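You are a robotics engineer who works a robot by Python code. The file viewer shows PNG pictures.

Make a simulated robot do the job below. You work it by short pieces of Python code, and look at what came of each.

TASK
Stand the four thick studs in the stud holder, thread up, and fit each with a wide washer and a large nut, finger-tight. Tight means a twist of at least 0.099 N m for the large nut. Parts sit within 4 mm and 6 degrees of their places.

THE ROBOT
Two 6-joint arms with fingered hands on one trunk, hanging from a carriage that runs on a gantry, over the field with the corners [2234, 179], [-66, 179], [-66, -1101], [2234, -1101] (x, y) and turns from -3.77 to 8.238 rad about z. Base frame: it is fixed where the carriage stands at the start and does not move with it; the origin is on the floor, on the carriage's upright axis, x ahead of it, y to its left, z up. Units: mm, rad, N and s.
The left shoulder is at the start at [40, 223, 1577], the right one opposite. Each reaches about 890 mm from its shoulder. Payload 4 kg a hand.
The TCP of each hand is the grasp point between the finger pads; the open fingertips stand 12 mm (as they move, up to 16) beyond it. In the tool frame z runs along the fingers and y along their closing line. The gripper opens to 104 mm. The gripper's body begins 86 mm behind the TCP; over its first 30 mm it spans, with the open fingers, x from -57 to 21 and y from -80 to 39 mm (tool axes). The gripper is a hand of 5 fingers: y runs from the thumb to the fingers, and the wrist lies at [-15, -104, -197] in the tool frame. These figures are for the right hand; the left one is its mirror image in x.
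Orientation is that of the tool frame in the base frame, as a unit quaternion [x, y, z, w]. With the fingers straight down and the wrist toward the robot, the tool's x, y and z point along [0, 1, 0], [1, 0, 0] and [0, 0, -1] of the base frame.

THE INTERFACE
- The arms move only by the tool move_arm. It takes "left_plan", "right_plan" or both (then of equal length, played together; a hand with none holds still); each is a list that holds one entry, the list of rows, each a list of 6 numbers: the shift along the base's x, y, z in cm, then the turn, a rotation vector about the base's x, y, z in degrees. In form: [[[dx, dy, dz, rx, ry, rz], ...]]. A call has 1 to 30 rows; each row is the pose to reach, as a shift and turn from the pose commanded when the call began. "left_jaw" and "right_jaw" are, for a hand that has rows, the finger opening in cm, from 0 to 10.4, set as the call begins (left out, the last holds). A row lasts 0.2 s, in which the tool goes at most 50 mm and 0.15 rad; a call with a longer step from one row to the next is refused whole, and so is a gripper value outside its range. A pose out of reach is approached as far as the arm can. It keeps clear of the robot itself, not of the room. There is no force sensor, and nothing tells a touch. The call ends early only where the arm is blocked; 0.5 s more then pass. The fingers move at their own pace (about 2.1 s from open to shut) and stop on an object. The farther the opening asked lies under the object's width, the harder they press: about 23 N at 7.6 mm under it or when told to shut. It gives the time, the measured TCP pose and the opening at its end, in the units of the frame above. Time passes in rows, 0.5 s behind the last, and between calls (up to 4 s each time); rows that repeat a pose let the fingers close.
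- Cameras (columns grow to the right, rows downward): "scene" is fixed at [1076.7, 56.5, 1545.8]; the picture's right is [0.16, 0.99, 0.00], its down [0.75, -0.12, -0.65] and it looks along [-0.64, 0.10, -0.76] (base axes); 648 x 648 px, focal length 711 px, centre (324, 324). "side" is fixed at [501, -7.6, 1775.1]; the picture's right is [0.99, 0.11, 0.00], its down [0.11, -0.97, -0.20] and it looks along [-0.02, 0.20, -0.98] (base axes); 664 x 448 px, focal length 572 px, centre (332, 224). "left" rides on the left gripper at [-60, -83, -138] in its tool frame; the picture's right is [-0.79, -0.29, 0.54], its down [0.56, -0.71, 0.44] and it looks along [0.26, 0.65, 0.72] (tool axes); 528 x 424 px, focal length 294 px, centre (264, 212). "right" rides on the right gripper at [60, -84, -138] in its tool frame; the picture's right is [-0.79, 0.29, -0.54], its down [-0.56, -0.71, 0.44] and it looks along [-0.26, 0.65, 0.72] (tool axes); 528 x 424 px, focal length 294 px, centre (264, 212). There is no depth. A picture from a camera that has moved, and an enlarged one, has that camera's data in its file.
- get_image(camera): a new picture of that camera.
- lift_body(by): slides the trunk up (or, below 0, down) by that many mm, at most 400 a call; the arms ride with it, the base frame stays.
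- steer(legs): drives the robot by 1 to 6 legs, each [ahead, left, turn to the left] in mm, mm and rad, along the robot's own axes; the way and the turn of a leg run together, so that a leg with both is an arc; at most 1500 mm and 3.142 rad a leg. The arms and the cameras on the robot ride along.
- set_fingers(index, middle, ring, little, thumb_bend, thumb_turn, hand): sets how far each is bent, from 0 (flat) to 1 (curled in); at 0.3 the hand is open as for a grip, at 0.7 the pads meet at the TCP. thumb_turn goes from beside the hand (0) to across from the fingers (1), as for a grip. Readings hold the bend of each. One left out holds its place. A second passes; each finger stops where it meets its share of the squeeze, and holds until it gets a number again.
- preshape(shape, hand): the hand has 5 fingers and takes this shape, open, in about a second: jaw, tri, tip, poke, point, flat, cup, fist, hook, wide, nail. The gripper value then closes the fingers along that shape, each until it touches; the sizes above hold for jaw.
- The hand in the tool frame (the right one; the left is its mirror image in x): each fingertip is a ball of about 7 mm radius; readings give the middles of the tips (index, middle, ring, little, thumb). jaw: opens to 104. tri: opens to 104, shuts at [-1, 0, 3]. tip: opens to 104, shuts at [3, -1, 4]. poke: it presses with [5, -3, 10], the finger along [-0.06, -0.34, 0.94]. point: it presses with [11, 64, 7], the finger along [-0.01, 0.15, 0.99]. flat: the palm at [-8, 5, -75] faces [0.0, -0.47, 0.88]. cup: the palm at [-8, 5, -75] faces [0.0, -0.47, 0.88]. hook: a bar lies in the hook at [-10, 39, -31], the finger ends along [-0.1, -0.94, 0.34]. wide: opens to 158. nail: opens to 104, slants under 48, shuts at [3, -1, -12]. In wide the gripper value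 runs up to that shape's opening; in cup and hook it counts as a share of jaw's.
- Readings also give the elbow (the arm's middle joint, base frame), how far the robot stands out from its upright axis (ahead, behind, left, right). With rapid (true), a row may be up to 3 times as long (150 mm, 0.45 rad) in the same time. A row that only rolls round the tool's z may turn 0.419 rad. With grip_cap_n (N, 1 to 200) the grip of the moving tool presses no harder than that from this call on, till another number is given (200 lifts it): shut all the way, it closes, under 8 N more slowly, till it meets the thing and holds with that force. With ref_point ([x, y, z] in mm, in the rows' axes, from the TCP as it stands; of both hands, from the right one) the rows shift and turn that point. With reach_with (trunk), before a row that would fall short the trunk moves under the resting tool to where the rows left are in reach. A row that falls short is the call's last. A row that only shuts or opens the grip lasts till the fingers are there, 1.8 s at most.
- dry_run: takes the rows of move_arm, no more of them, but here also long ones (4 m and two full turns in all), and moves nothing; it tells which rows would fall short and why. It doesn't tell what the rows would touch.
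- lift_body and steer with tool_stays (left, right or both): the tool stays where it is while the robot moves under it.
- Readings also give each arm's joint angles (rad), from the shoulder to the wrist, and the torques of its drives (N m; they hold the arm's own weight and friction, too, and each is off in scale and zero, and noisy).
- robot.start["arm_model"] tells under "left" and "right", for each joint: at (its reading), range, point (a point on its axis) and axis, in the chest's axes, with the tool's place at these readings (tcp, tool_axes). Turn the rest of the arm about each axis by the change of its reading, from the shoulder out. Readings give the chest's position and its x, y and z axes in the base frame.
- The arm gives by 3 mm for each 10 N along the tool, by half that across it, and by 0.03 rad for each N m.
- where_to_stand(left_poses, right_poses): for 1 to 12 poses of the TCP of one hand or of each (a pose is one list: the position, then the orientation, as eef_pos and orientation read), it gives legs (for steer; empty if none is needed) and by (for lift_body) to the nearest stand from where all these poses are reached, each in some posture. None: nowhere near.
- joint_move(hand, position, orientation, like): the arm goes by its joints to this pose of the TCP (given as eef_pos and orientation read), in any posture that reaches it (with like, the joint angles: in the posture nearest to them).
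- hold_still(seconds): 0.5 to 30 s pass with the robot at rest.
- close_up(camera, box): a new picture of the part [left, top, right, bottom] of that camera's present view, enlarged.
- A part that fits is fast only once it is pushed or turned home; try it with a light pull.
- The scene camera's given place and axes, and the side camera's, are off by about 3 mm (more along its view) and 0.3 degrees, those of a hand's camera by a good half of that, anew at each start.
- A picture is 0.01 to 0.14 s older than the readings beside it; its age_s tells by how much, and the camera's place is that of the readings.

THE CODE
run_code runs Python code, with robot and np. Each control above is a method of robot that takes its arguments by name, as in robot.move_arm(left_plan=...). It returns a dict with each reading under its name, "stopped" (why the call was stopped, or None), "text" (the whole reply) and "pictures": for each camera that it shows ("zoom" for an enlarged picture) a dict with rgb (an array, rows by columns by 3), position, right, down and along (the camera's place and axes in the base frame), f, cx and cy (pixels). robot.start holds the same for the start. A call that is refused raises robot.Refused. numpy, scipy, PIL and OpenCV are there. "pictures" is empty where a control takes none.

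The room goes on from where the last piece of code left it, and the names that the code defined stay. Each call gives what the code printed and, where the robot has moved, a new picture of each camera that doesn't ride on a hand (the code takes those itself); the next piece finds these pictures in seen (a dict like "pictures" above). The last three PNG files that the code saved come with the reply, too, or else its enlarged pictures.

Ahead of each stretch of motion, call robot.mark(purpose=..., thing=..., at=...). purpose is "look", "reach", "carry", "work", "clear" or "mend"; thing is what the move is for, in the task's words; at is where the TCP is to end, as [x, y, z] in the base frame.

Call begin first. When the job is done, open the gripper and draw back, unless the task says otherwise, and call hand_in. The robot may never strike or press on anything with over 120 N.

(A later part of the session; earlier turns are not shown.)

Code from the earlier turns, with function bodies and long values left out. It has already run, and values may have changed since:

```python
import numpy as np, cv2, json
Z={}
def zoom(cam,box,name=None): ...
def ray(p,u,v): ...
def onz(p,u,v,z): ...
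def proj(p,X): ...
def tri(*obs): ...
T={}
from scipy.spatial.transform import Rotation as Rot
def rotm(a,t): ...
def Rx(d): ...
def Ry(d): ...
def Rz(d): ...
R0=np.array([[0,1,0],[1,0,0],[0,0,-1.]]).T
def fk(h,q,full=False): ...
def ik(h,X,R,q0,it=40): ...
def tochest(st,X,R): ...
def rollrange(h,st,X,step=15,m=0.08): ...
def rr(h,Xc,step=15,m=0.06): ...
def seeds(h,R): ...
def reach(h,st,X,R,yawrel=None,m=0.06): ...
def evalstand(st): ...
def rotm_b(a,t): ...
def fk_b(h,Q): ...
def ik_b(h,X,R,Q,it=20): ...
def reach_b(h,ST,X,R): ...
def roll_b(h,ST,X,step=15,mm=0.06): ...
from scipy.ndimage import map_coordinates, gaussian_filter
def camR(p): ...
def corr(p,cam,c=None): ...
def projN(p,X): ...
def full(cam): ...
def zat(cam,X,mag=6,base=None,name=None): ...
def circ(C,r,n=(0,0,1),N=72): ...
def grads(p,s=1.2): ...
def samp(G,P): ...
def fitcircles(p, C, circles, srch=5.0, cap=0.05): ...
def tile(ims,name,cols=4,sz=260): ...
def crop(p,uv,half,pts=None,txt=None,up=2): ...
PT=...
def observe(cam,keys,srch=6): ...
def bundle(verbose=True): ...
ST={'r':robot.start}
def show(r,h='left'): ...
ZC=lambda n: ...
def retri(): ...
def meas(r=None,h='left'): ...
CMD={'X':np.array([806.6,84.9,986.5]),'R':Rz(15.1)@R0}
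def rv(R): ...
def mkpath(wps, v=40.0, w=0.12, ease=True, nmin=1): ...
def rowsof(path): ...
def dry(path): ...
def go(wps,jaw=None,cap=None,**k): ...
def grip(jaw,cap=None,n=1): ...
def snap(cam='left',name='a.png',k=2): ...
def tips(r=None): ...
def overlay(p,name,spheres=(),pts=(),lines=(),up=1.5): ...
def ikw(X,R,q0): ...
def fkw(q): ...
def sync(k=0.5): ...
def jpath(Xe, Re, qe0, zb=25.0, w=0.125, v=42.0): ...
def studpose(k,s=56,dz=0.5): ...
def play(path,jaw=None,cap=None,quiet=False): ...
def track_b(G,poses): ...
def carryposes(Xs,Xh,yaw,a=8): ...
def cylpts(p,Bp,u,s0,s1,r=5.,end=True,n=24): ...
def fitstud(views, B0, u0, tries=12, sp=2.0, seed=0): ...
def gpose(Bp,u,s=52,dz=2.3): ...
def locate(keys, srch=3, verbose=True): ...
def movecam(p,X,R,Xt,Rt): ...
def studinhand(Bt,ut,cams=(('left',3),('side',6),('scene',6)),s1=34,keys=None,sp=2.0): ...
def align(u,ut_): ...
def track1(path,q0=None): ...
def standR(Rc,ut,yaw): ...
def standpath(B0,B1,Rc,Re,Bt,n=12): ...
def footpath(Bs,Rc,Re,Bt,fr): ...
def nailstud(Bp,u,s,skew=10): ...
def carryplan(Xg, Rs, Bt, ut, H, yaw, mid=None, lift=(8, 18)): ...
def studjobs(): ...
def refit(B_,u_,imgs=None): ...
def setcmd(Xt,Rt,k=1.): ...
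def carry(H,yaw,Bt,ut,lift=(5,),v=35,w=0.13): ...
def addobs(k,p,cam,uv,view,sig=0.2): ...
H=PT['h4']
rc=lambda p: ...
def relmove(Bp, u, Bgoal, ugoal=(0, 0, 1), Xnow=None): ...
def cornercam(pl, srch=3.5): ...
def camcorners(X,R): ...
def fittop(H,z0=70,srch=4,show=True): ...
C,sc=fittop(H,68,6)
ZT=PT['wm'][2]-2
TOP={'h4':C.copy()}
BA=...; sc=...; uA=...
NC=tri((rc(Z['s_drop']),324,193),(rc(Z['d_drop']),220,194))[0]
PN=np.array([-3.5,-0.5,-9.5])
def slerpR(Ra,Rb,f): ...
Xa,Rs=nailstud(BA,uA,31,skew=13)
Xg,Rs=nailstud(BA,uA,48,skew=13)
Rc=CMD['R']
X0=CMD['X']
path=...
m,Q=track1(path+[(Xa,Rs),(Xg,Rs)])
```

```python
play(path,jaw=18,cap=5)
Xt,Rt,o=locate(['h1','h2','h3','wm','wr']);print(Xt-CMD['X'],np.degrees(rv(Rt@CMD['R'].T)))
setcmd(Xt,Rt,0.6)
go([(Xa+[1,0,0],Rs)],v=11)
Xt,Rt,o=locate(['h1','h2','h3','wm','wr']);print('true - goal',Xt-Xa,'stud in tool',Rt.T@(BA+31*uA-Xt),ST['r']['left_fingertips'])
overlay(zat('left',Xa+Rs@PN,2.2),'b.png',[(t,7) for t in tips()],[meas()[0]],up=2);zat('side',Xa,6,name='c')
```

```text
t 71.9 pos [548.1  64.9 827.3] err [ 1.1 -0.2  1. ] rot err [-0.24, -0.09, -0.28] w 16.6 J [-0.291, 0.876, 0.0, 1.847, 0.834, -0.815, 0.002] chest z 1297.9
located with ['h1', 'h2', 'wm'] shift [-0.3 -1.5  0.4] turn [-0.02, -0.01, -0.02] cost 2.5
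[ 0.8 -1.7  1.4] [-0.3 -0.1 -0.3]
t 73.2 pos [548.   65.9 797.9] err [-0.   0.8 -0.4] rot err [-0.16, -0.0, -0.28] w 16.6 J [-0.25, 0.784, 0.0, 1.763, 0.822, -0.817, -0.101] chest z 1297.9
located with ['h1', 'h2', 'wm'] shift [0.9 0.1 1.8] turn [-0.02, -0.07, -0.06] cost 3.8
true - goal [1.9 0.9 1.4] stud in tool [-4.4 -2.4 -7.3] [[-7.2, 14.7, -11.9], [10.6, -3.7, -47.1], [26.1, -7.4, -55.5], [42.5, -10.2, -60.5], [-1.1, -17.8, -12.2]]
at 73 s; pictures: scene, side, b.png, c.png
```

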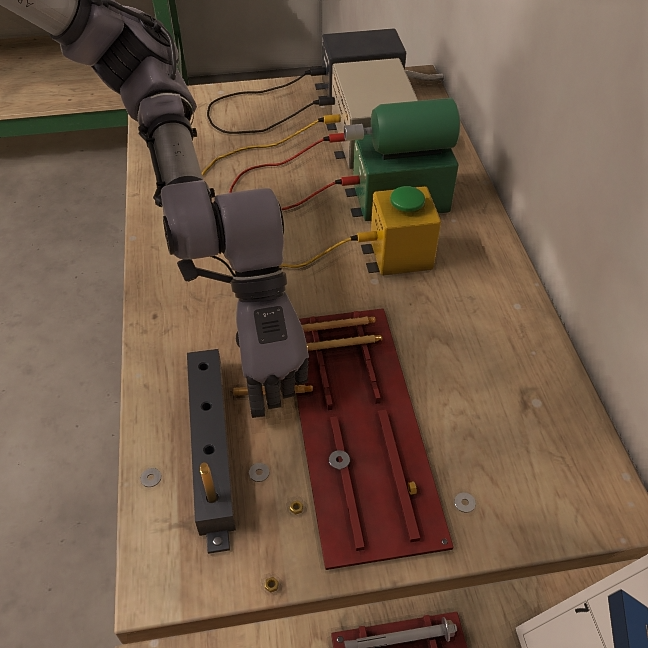

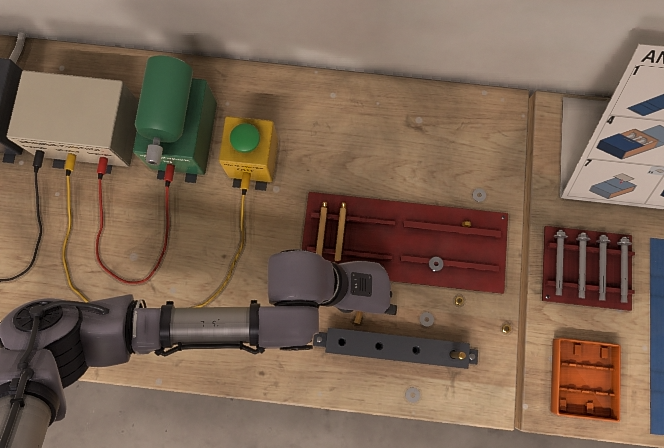

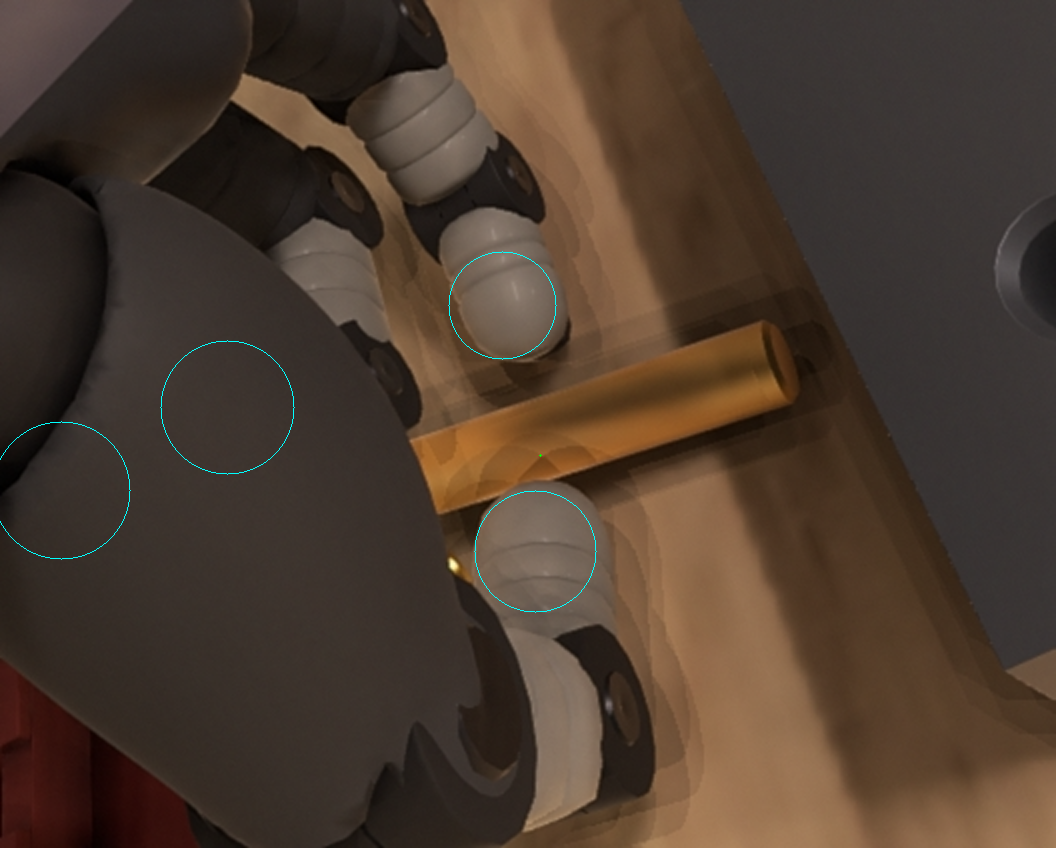

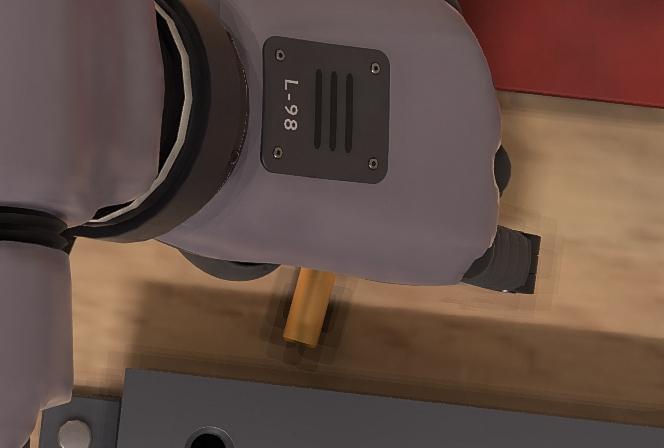

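```python
setcmd(Xt,Rt,0.8)
go([(Xg+[0.3,0.5,0],Rs)],v=6)
Xt,Rt,o=locate(['h1','h2','h3','wm','wr']);print('true - goal',Xt-Xg,'stud in tool',Rt.T@(BA+48*uA-Xt),ST['r']['left_fingertips'])
overlay(zat('left',Xg+Rs@PN,2.2),'b.png',[(t,7) for t in tips()],[meas()[0]],[(BA,BA+uA*90)],up=2)
```

```text
t 74.3 pos [548.9  82.5 798.7] err [-1.2  0.2 -0.1] rot err [-0.08, -0.08, 0.21] w 16.6 J [-0.229, 0.806, 0.0, 1.717, 0.871, -0.803, -0.133] chest z 1297.9
located with ['h1', 'h2', 'wm'] shift [-0.5 -0.5 -0.1] turn [-0.03, 0.0, -0.07] cost 1.3
true - goal [-1.4  0.2 -0.3] stud in tool [-3.8  0.9 -9.8] [[-7.2, 14.7, -11.9], [10.6, -3.7, -47.1], [26.1, -7.4, -55.5], [42.5, -10.2, -60.5], [-1.1, -17.8, -12.2]]
at 74 s; pictures: scene, side, b.png
```

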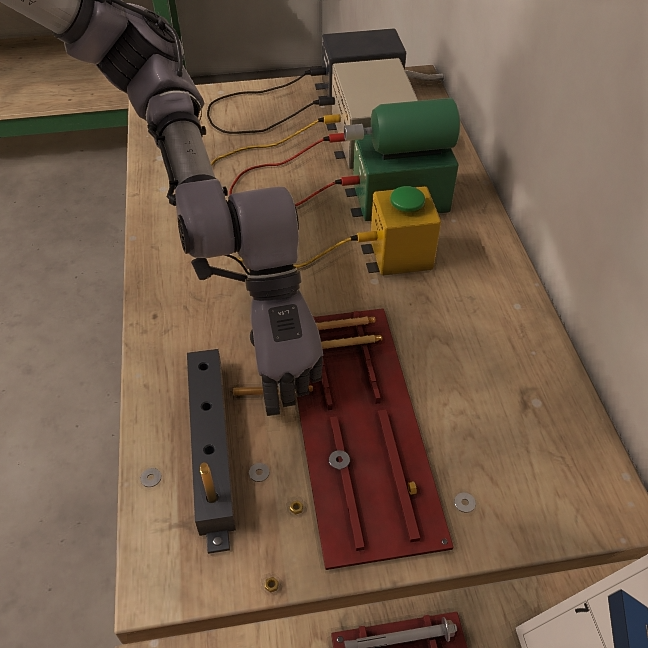

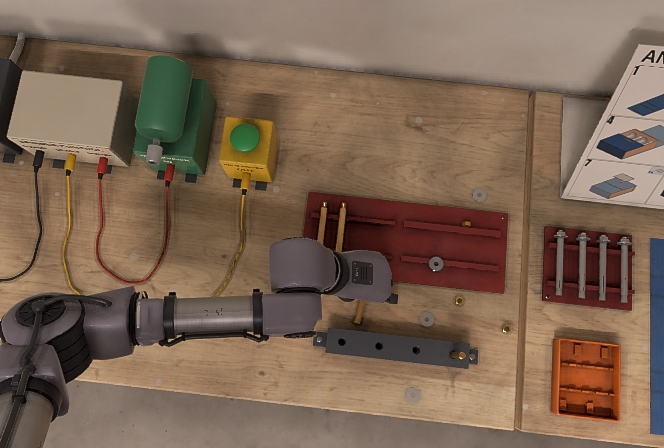

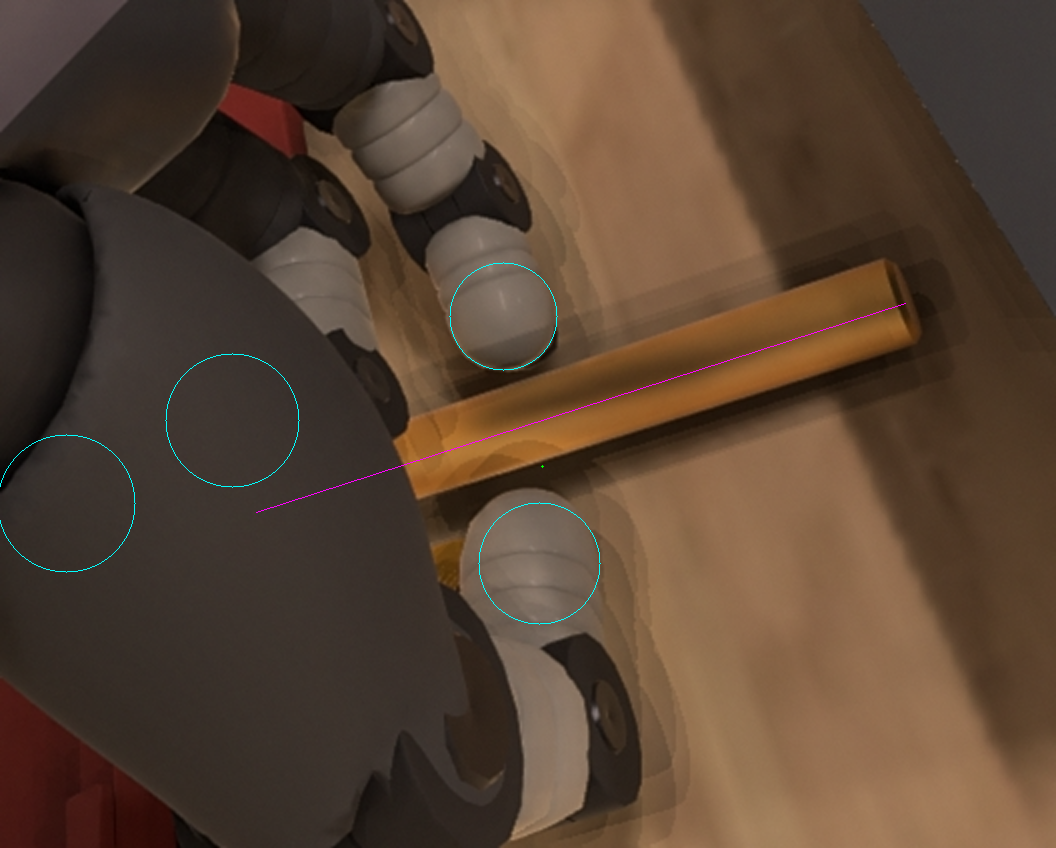

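```python
Bt=Rt.T@(BA-Xt);ut=Rt.T@uA
grip(0,cap=5);print(ST['r']['left_fingertips'])
robot.mark(purpose='carry',thing='thick stud',at=[640,5,862])
play([(CMD['X']+[0,0,8],Rs),(CMD['X']+[0,0,17],Rs)]);print(ST['r']['left_fingertips'])
Bp,u,Bt,ut=studinhand(Bt,ut,sp=3,keys=['h1','h2','h3','wm'],s1=22)
zat('left',meas()[0]+Rs@PN,2.2,name='b')
```

```text
t 75.6 pos [548.7  82.4 798.4] err [-1.4  0.1 -0.4] rot err [-0.08, -0.08, 0.21] w 6.6 J [-0.229, 0.806, 0.0, 1.717, 0.869, -0.803, -0.131] chest z 1297.9
[[-7.4, 9.7, -11.9], [10.0, -3.4, -52.1], [25.6, -6.7, -61.3], [42.1, -9.4, -66.7], [-0.3, -10.6, -12.5]]
t 76.5 pos [546.8  82.1 814.2] err [-3.3 -0.2 -1.6] rot err [-0.08, -0.08, 0.21] w 6.0 J [-0.257, 0.859, 0.0, 1.765, 0.876, -0.799, -0.073] chest z 1297.9
[[-7.1, 7.9, -12.2], [9.6, -3.1, -56.9], [27.3, -5.0, -64.3], [43.5, -8.4, -70.3], [-0.3, -11.1, -12.7]]
located with ['h1', 'h2', 'wm'] shift [1.  0.2 1.6] turn [-0.02, -0.08, -0.07] cost 3.7
bottom [533.4  32.8 819.8] dir*100 [27.3 95.6 10.4] | tool [-48.5 -17.5  -4. ] [ 93.7  33.4 -10.5] at pinch [ 0.  -0.2 -9.4] score 0.59
at 77 s; pictures: scene, side, fit.png, b.png
```

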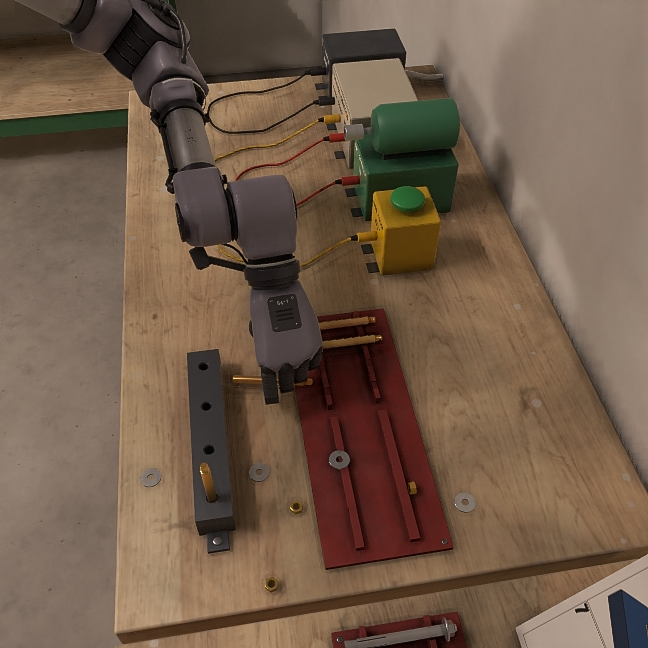

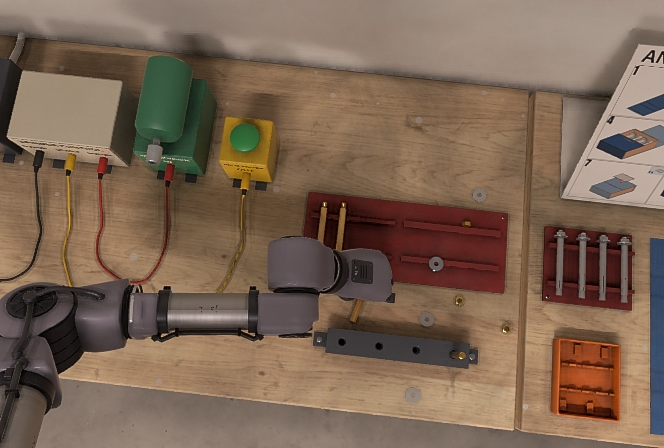

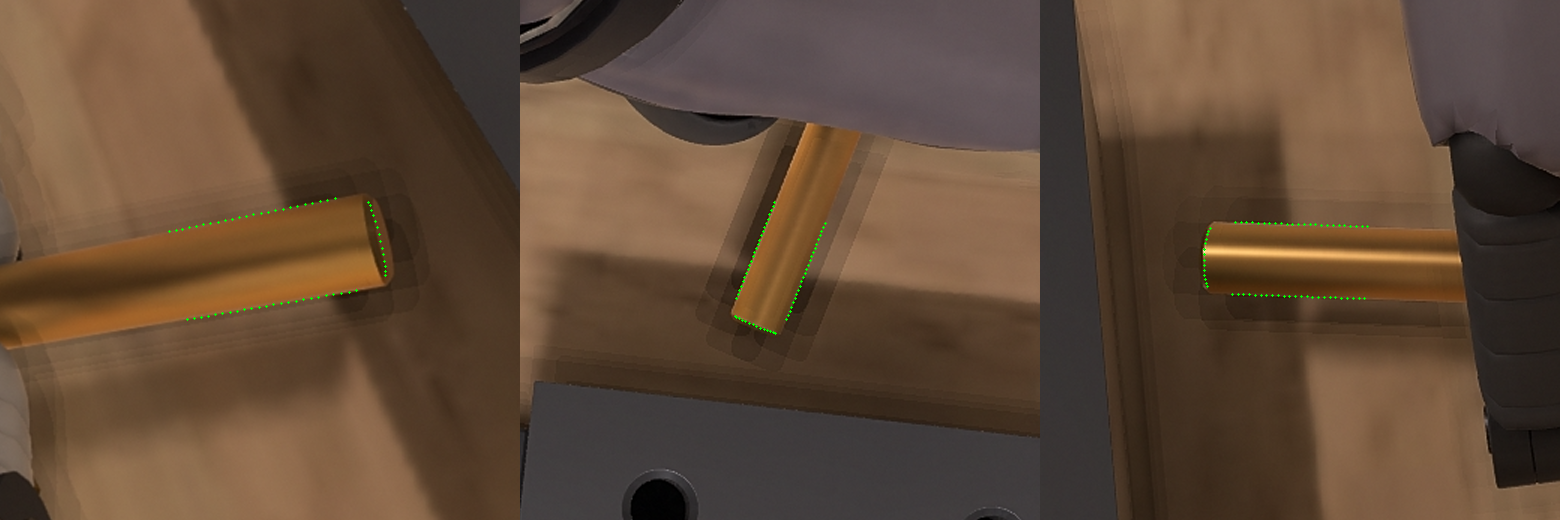

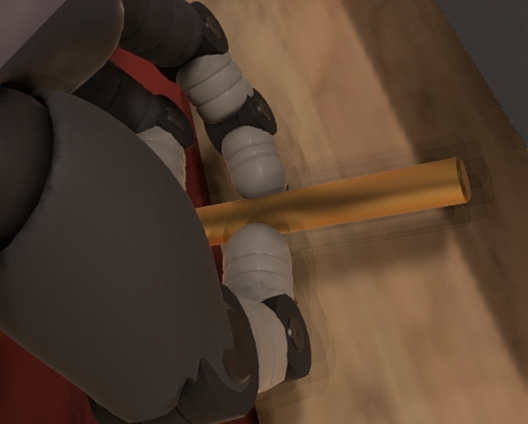

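```python
setcmd(*locate(['h1','h2','h3','wm'],verbose=False)[:2],0.6)
def carry(H,yaw,Bt,ut,lift=(5,),v=35,w=0.13,depth=30):
    P,Re=carryplan(CMD['X'],CMD['R'],Bt,ut,H,yaw,lift=lift)
    path=mkpath(P,v=v,w=w)
    m=track1(path)[0];print('rows',len(path),'margin',round(m,2));print(np.array([x+R@Bt for x,R in path]).T)
    cc=np.vstack([camcorners(x,R) for x,R in path]+[camcorners(path[-1][0]-[0,0,depth],Re)]);bad=cc[(cc[:,2]<805)&(cc[:,1]>-116)];print('camera corners too near the bench',bad)
    r=robot.dry_run(left_plan=[rowsof(path+[(path[-1][0]-[0,0,depth],Re)])]);print(r['text'][:60])
    if r['text'].startswith('every') and m>0.1 and len(bad)==0:
        play(path);print(ST['r']['left_fingertips']);return True
def fitupright(H,z0=7,sp=2.0):
    C,s1=fittop(H,100+z0,5)
    pl=zat('left',H+[0,0,12],2.2);X,R=meas()
    ps=zat('scene',H+[0,0,55],6);pd=zat('side',H+[0,0,55],6)
    B0=np.array([H[0],H[1],C[2]-100])
    Bp,u,sc=fitstud([(pl,3,36,True),(ps,58,86,False),(ps,1,9,True),(pd,68,86,False)],B0,C-B0,sp=sp)
    print('top (circles)',C-H,round(s1,2),'| foot',Bp-H,'dir',u*100,'top',Bp+100*u-H,round(sc,2))
    overlay(ps,'a.png',[],list(circ(H,6.97))+list(circ(Bp+u*100,3.05,u)),[(H,H+[0,0,100+z0])])
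    return Bp,u,C
H=PT['h3']
if carry(H,3,Bt,ut,lift=(10,22)):
    Bp,u,C=fitupright(H)
```

```text
rows 14 margin 0.25
[[534.3 535.9 540.3 547.  555.8 566.  577.1 588.7 600.3 611.2 621.  629.1 635.4 639.4]
 [ 32.8  32.2  30.7  28.4  25.5  22.1  18.4  14.5  10.7   7.    3.7   1.   -1.1  -2.4]
 [838.  845.2 848.3 850.9 852.8 854.1 854.8 854.8 854.2 852.9 851.2 849.1 846.5 842.8]]
camera corners too near the bench []
every row is in reach
left fingertips at the last pose, as n
t 79.8 pos [638.3   5.3 892.2] err [-0.8 -1.6 -1.4] rot err [0.16, -0.58, 0.38] w 5.8 J [-0.072, 0.047, 0.0, 1.353, -1.974, -0.843, 0.862] chest z 1297.9
[[-7.1, 7.9, -12.2], [10.1, -1.9, -57.3], [27.3, -5.0, -64.3], [43.5, -8.4, -70.3], [-1.2, -11.9, -12.0]]
top (circles) [ -2.2  -1.5 103.7] 0.84 | foot [ 3.  -3.2  3.3] dir [-5.   1.8 99.9] top [ -2.   -1.5 103.2] 0.8
at 80 s; pictures: scene, side, top.png, a.png
```

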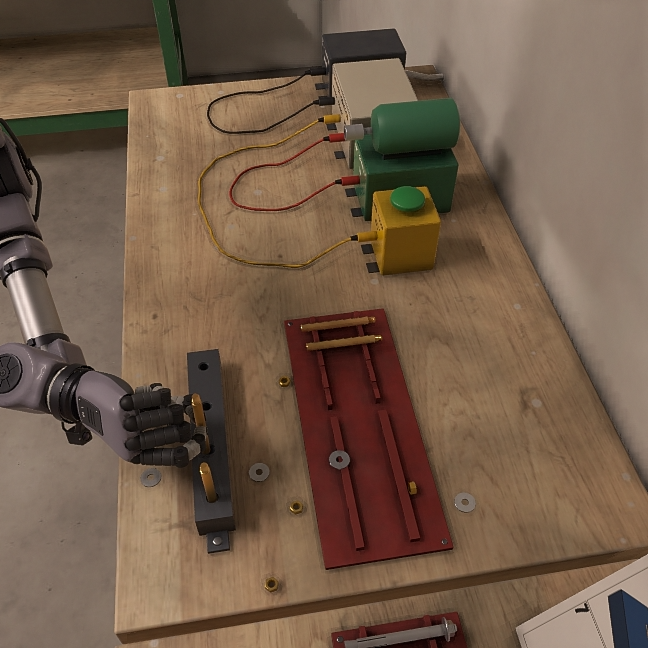

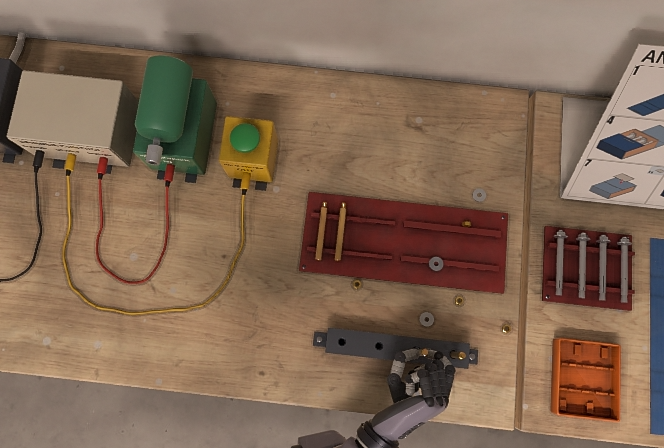

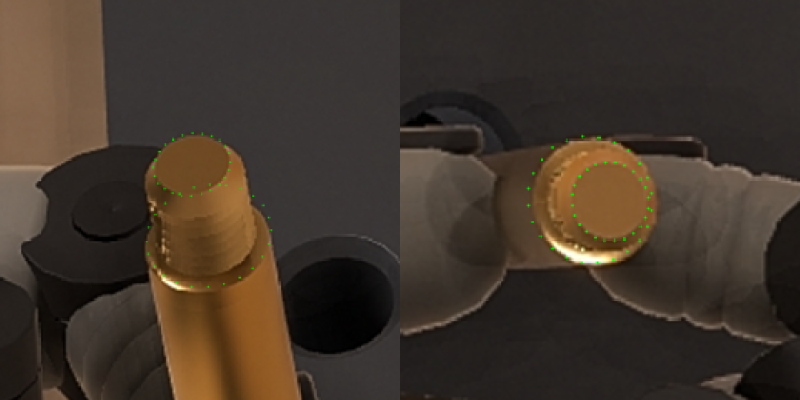

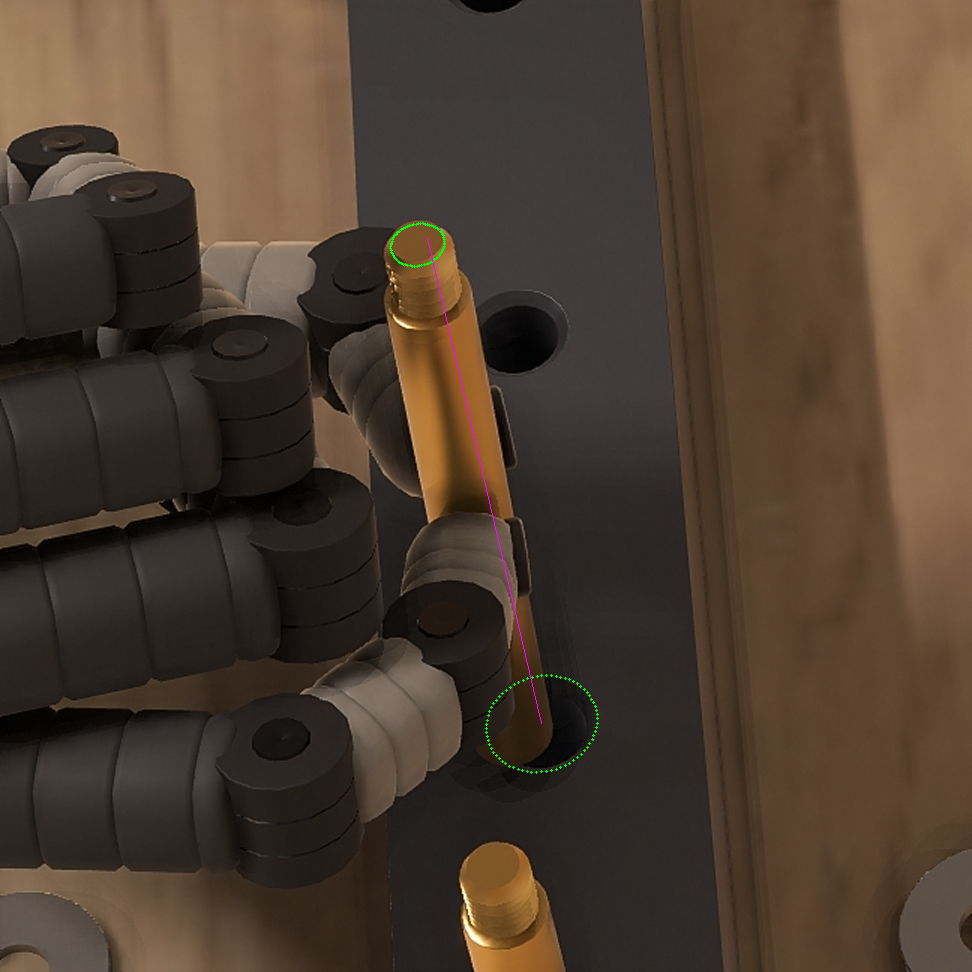

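```python
Bp,u,C=fitupright(H,3.5,1.0)
X1,R1=relmove(Bp,u,H+[0,0,2.5]);print(X1-CMD['X'])
go([(X1,R1)],v=3,w=0.04)
Bp,u,C=fitupright(H,3.5,1.0)
```

```text
top (circles) [ -1.9  -1.5 104.2] 0.85 | foot [ 3.  -3.2  3.3] dir [-5.   1.8 99.9] top [ -2.   -1.5 103.2] 0.79
[-0.3  2.3 -0.5]
t 80.7 pos [637.3   8.3 891.9] err [-1.4 -0.9 -1.2] rot err [0.01, -0.27, 0.15] w 5.8 J [-0.073, 0.052, 0.0, 1.358, -1.955, -0.829, 0.799] chest z 1297.9
top (circles) [ -0.8   0.3 103.3] 0.89 | foot [-3.3 -0.4  2.9] dir [ 5.3  1.1 99.9] top [  2.    0.7 102.8] 0.69
at 81 s; pictures: scene, side, top.png, a.png
```

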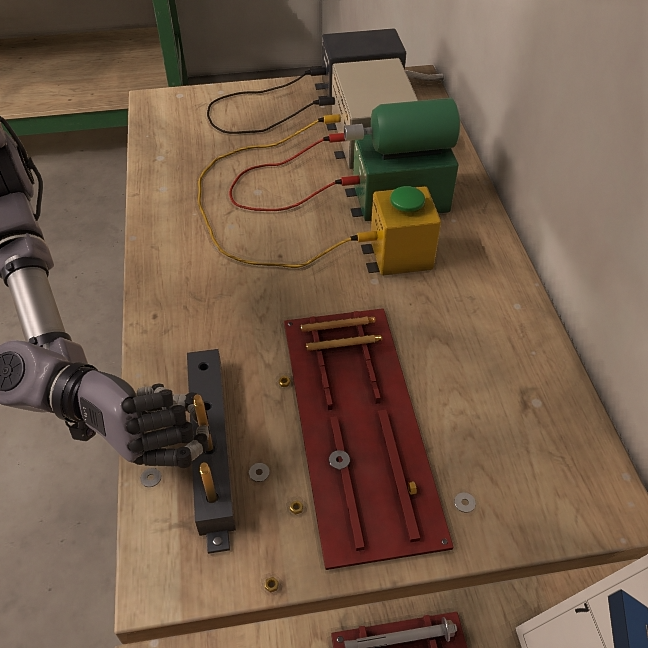

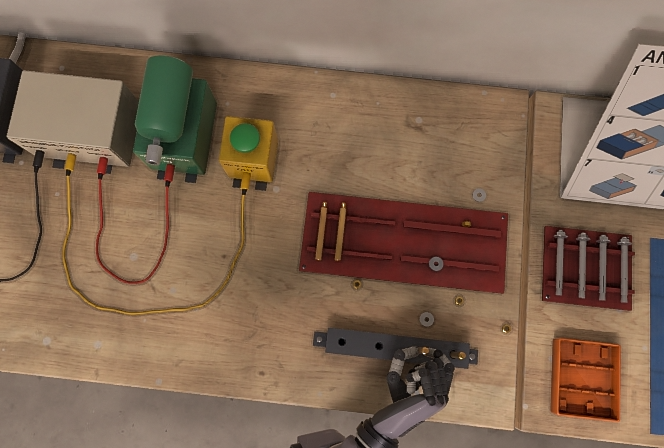

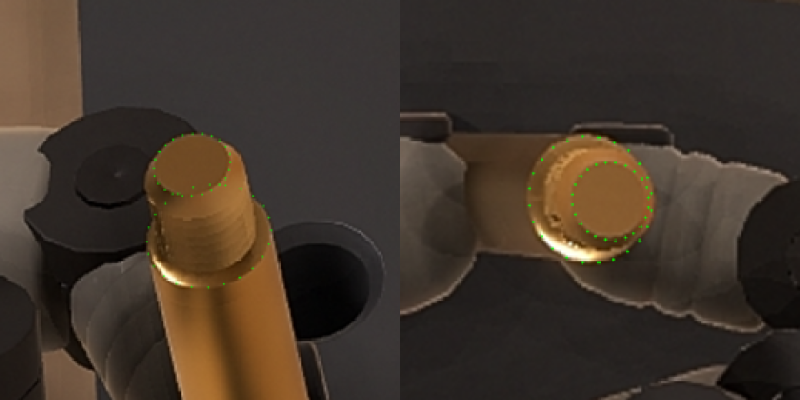

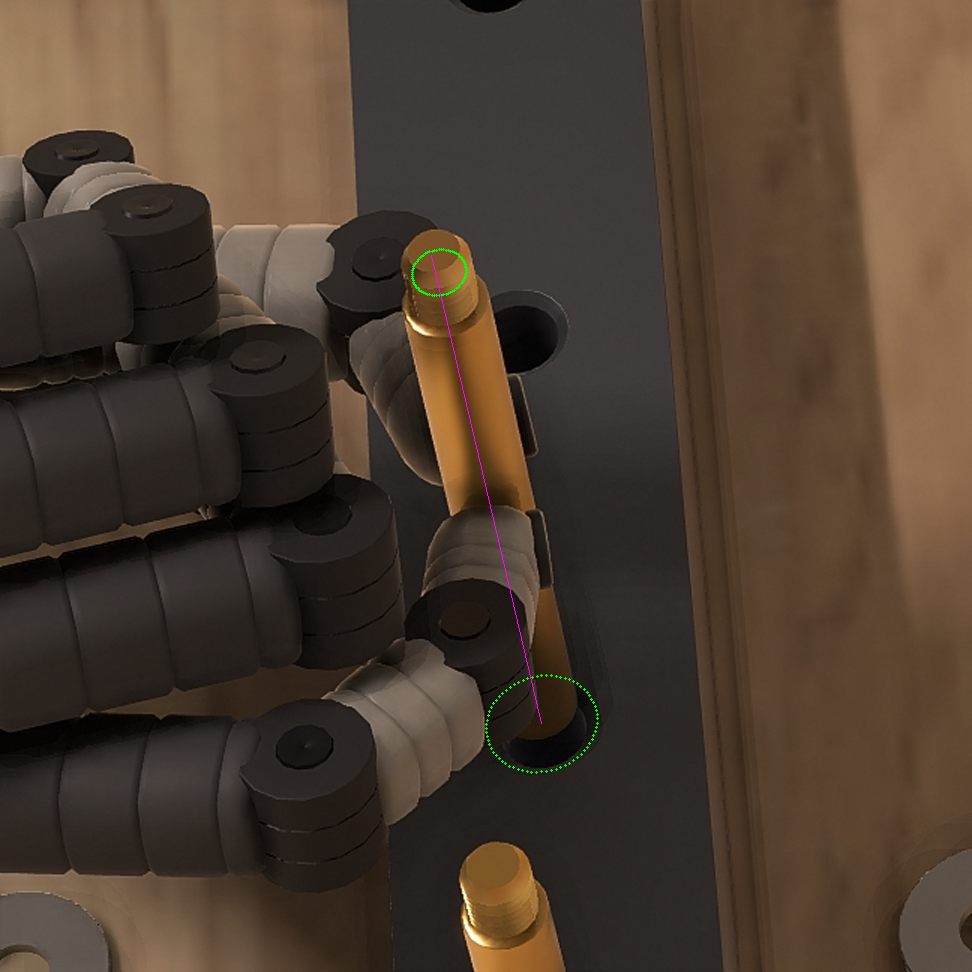

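```python
def fitfoot(H,C,show=True):
    ps=zat('scene',H+[0,0,30],6);gx,gy=grads(ps,1.1);best=(-1,None)
    for x in np.arange(-6,6.01,0.25):
        for y in np.arange(-6,6.01,0.25):
            Bp=np.array([H[0]+x,H[1]+y,C[2]-np.sqrt(99.9**2-(H[0]+x-C[0])**2-(H[1]+y-C[1])**2)]);u=(C-Bp)/np.linalg.norm(C-Bp)
            P,N=cylpts(ps,Bp,u,1,40,end=True);e=np.tanh(np.linalg.norm(samp(gx,P)*N[:,0:1]+samp(gy,P)*N[:,1:2],axis=-1)/0.08)
            s=max(e[:24].mean(),e[24:48].mean())+e[48:].mean()
            if s>best[0]: best=(s,Bp,u,P)
    if show: tile([crop(ps,proj(ps,H+[0,0,10]),110,np.vstack([best[3],projN(ps,circ(H,6.97,N=30))]),up=3)],'foot.png',cols=1,sz=500)
    return best[1],best[2],best[0]/2
Bp,u,sc=fitfoot(H,C);print(Bp-H,u*100,sc)
if np.hypot(*(Bp-H)[:2])<1.8:
    X0=CMD['X']+np.r_[-(Bp-H)[:2]*0.8,0]
    print(camcorners(X0-[0,0,29],CMD['R'])[:,1:].T)
    play([(X0-[0,0,d],CMD['R']) for d in(3,6,10,16,23,29)]);print(ST['r']['left_fingertips'])
    C,sc=fittop(H,75,6);print(C-H,sc)
```

```text
[4.5 0.5 3.5] [-5.3 -0.2 99.9] 0.9859860250479986
at 81 s; pictures: foot.png
```

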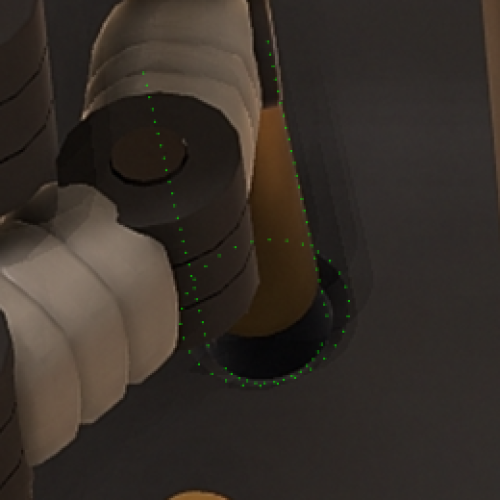

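```python
def goldimg(p):
    im=p['rgb'].astype(float);return gaussian_filter((im[...,0]-im[...,2])/(im[...,0]+im[...,2]+15),0.9)
def s1(G,P): return map_coordinates(G,[P[...,1]-0.5,P[...,0]-0.5],order=1,mode='nearest')
def fitfoot(H,C,show=True):
    ps=zat('scene',H+[0,0,30],6);G=goldimg(ps);best=(-9,None)
    for x in np.arange(-7,7.01,0.25):
        for y in np.arange(-7,7.01,0.25):
            Bp=np.array([H[0]+x,H[1]+y,C[2]-np.sqrt(99.9**2-(H[0]+x-C[0])**2-(H[1]+y-C[1])**2)]);u=(C-Bp)/np.linalg.norm(C-Bp)
            P,N=cylpts(ps,Bp,u,1,30,end=True);c=np.vstack([np.repeat(projN(ps,Bp+u*np.linspace(1,30,24)[:,None])[None],2,0).reshape(-1,2),np.tile(proj(ps,Bp),(14,1))])
            N=N*np.sign(((P-c)*N).sum(1))[:,None];e=np.clip(s1(G,P-1.5*N)-s1(G,P+1.5*N),0,0.4)
            s=max(e[:24].mean(),e[24:48].mean())+e[48:].mean()
            if s>best[0]: best=(s,Bp,u,P)
    if show: tile([crop(ps,proj(ps,H+[0,0,10]),110,np.vstack([best[3],projN(ps,circ(H,6.97,N=30))]),up=3)],'foot.png',cols=1,sz=500)
    return best[1],best[2],best[0]/2
Bp,u,sc=fitfoot(H,C);print(Bp-H,u*100,sc)
if np.hypot(*(Bp-H)[:2])<1.8:
    X0=CMD['X']+np.r_[-(Bp-H)[:2]*0.8,0]
    print(camcorners(X0-[0,0,29],CMD['R'])[:,1:].T)
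    play([(X0-[0,0,d],CMD['R']) for d in(3,6,10,16,23,29)]);print(ST['r']['left_fingertips'])
    C,sc=fittop(H,75,6);print(C-H,sc)
```

```text
[0.  0.  3.4] [ -0.8   0.3 100. ] 0.20454035300614265
[[-149.9 -173.5 -139.1 -162.6 -137.9 -161.4 -127.  -150.5]
 [ 802.3  791.1  809.9  798.7  779.4  768.1  787.   775.7]]
t 82.1 pos [638.2   8.3 861.6] err [-0.5 -0.9 -2.5] rot err [-0.01, -0.38, 0.26] w 5.8 J [-0.049, 0.058, 0.0, 1.241, -2.028, -0.864, 0.915] chest z 1297.9
[[-7.1, 7.9, -12.2], [10.1, -1.9, -57.3], [27.3, -5.0, -64.3], [43.5, -8.4, -70.3], [-1.2, -11.9, -12.0]]
[-0.5  1.8 73.5] 0.8562997361762102
at 82 s; pictures: scene, side, foot.png, top.png
```

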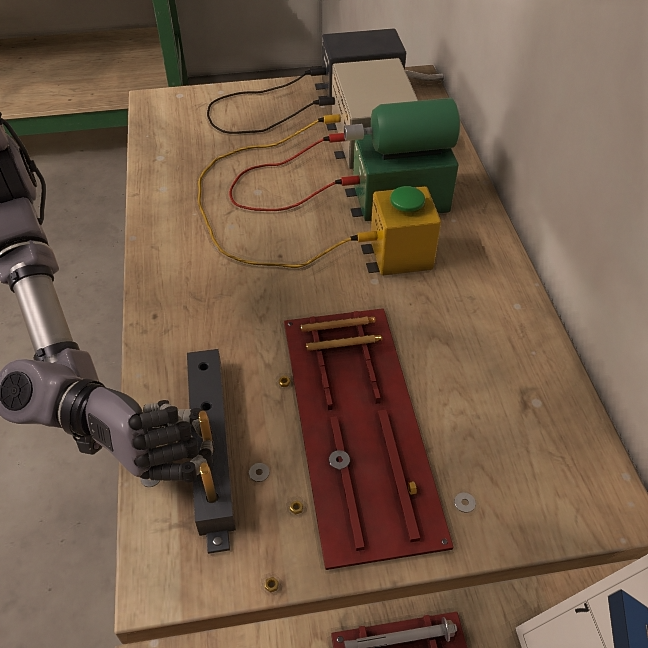

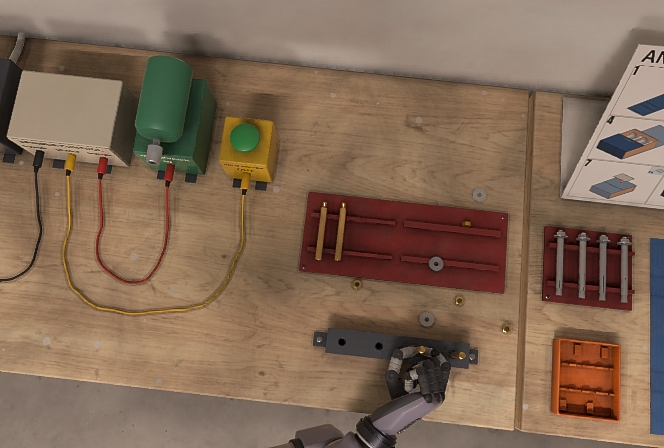

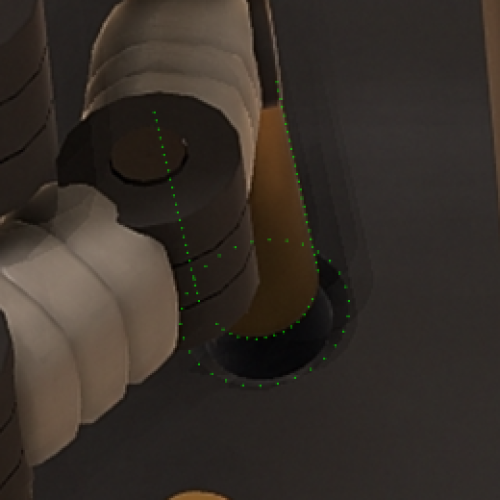

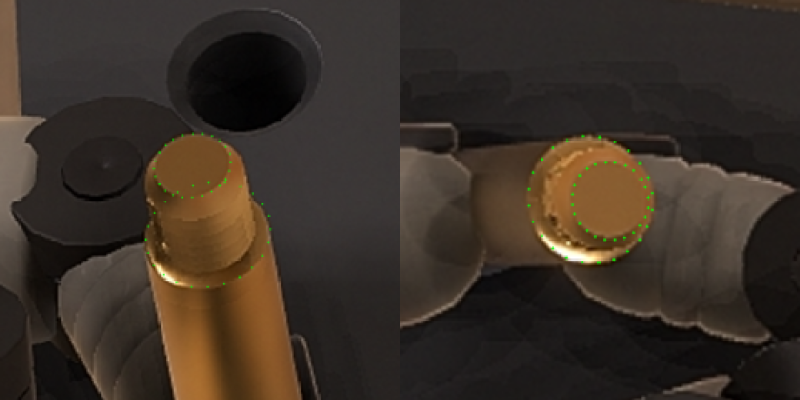

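```python
robot.mark(purpose='clear',thing='thick stud',at=(CMD['X']+[0,-20,8]).tolist())
grip(20,cap=5)
C,sc=fittop(H,71,4);print(C-H,sc);TOP['h3']=C.copy()
SS={}
for k in('s2','s1'):
    b_,t_=T[k+'b'],T[k+'t'];pa=zat('scene',(b_+t_)/2,6);pb=zat('side',(b_+t_)/2,6)
    B_,u_,sc=fitstud([(pa,3,86,True),(pb,3,86,True)],b_,t_-b_,sp=0.6);SS[k]=(B_,u_);print(k,B_,u_*100,sc)
def nailstud(Bp,u,s,skew=16,roll=0):
    R=rotm(u,np.radians(roll))@Rz(np.degrees(np.arctan2(-u[0],u[1]))+skew)@R0
    return Bp+u*s-R@PN,R
for k,hk,rolls in(('s2','h2',(15,)),('s1','h1',(0,8,15))):
  for roll in rolls:
    X_,R_=nailstud(*SS[k],51,roll=roll);b_=R_.T@(SS[k][0]-X_);u_=R_.T@SS[k][1]
    q0,e,mar=ikw(X_,R_,[0.0,0.9,0,1.3,1.4,-1.0,-0.6]);best=[]
    for yaw in(-10,0,10):
        P,Re=carryplan(X_,R_,b_,u_,PT[hk],yaw,lift=(8,20));m,Q2=track1(P+[(P[-1][0]-[0,0,34],Re)],q0);best.append(round(float(m),2))
    print(k,roll,np.round(q0,2).tolist(),round(e,1),best)
```

```text
t 83.6 pos [638.2   8.3 862. ] err [-0.5 -0.9 -2.1] rot err [-0.05, -0.45, 0.2] w 19.5 J [-0.051, 0.058, 0.0, 1.243, -2.025, -0.864, 0.913] chest z 1297.9
[ 0.3 -0.3 70.1] 0.8964392578929429
s2 [497.9 130.3 820.9] [  0.1 100.    0. ] 0.9033257390162154
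s1 [465.2 128.1 820.7] [  0.1 100.    0.2] 0.8870566160095363
s2 15 [-0.09, 0.91, 0.0, 1.5, 0.87, -1.04, -0.05] 0.0 [0.43, 0.33, 0.26]
s1 0 [-0.53, 1.17, 0.0, 1.61, 1.07, -0.41, 0.11] 0.0 [-1.0, -1.0, -1.0]
s1 8 [-0.4, 1.11, 0.0, 1.61, 1.01, -0.67, 0.08] 0.0 [0.37, 0.37, 0.3]
s1 15 [-0.27, 1.04, 0.0, 1.58, 0.94, -0.91, 0.04] 0.0 [0.49, 0.39, 0.3]
at 84 s; pictures: scene, side, top.png, fit.png
```

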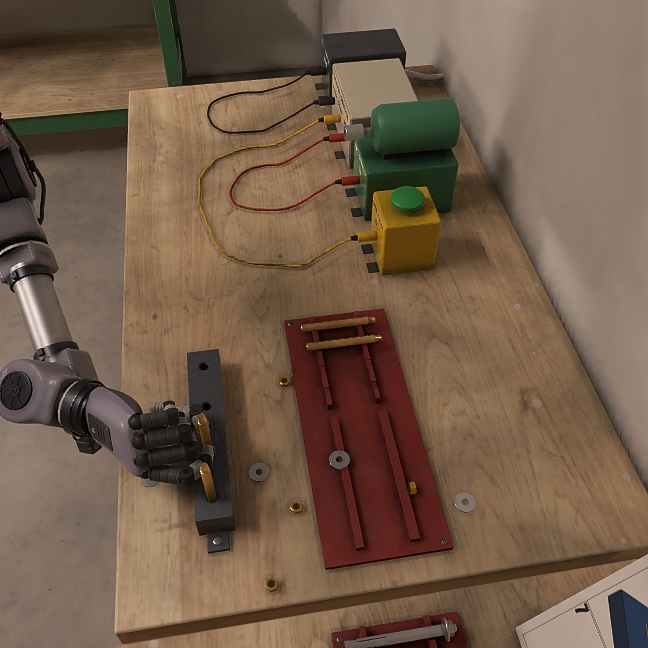

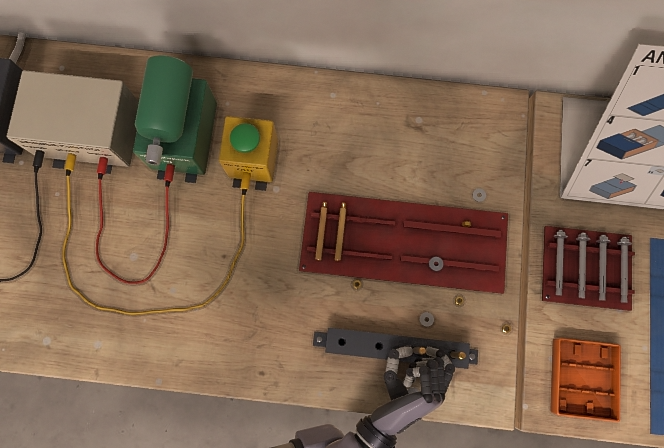

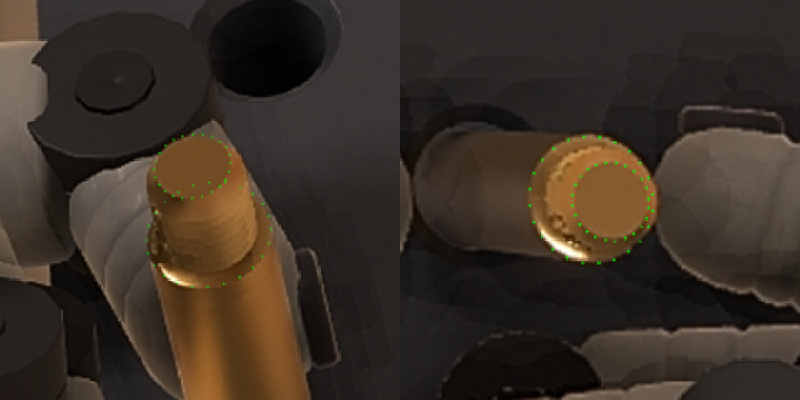

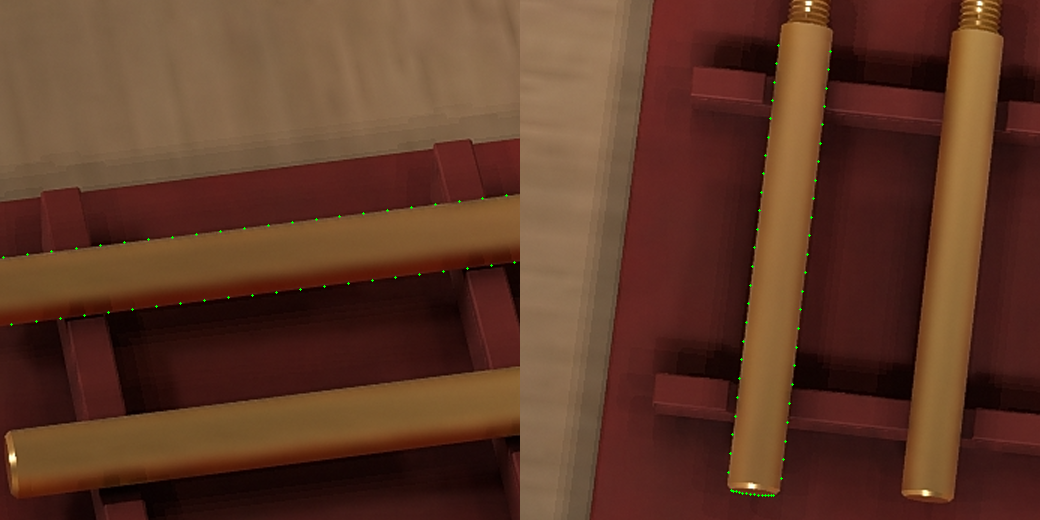

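```python
Xg,Rs=nailstud(*SS['s2'],51,roll=18);print(Xg)
robot.mark(purpose='reach',thing='thick stud',at=Xg.tolist())
Rc=CMD['R'];X0=CMD['X'];ap=-Rs[:,2]
path=mkpath([(X0+[0,-21,6],Rc),(np.array([575,-10,885.]),slerpR(Rc,Rs,0.15)),(np.array([530,85,885.]),slerpR(Rc,Rs,0.6)),(Xg+ap*48,Rs),(Xg+ap*28,Rs)],v=38)
m,Q=track1(path+[(Xg,Rs)]);print(len(path),m);print(np.array([x for x,R in path]).T)
r=robot.dry_run(left_plan=[rowsof(path+[(Xg,Rs)])]);print(r['text'][:80])
if r['text'].startswith('every') and m>0.1:
    play(path,jaw=17,cap=5)
    Xt,Rt,o=locate(['h1','h2','wm','wr']);print(Xt-CMD['X'],np.degrees(rv(Rt@CMD['R'].T)))
    setcmd(Xt,Rt,0.6)
    go([(Xg,Rs)],v=11)
    Xt,Rt,o=locate(['h1','h2','wm','wr']);print('true - goal',Xt-Xg,'stud in tool',Rt.T@(SS['s2'][0]+51*SS['s2'][1]-Xt),ST['r']['left_fingertips'])
    X,R=meas();overlay(movecam(zat('left',Xg+Rs@PN,2.2),X,R,Xt,Rt),'b.png',[],[],[(SS[k][0],SS[k][0]+SS[k][1]*90) for k in SS],up=2);zat('side',Xg,6,name='c')
```

```text
[494.6 184.8 812. ]
15 0.1973255729396846
[[638.7 607.  574.8 567.  559.2 551.5 543.7 535.9 529.  525.  521.  517.  513.  508.4 503.2]
 [-10.4 -10.9  -9.5   6.9  23.3  39.7  56.1  72.5  89.6 109.  128.4 147.8 167.2 184.8 184.8]
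 [869.7 877.5 885.  885.  885.  885.  885.  885.  883.7 878.4 873.1 867.8 862.5 854.5 838.6]]
every row is in reach
left fingertips at the last pose, as now bent (base frame)
t 87.2 pos [503.9 185.8 836.8] err [ 0.7  1.  -1.8] rot err [0.36, 0.21, 0.31] w 15.7 J [-0.028, 0.915, 0.0, 1.524, 0.836, -1.171, -0.033] chest z 1297.9
located with ['wr'] shift [ 0.4 -1.2  0.2] turn [-0.01, -0.01, -0.05] cost 1.6
[ 1.1 -0.2 -1.6] [0.3 0.2 0.3]
t 88.4 pos [493.4 185.6 809.8] err [-1.2  0.8 -2.2] rot err [-0.18, 0.29, 0.14] w 15.7 J [-0.042, 0.88, 0.0, 1.473, 0.822, -1.126, -0.073] chest z 1297.9
located with ['wr'] shift [0.1 0.1 0.2] turn [-0.0, -0.01, 0.01] cost 0.1
true - goal [-1.   0.9 -2. ] stud in tool [ -4.5  -0.5 -11.7] [[-6.9, 14.9, -10.1], [9.9, -4.1, -47.1], [25.9, -7.3, -56.3], [41.8, -10.5, -62.0], [-0.6, -16.1, -12.7]]
at 88 s; pictures: scene, side, b.png, c.png
```

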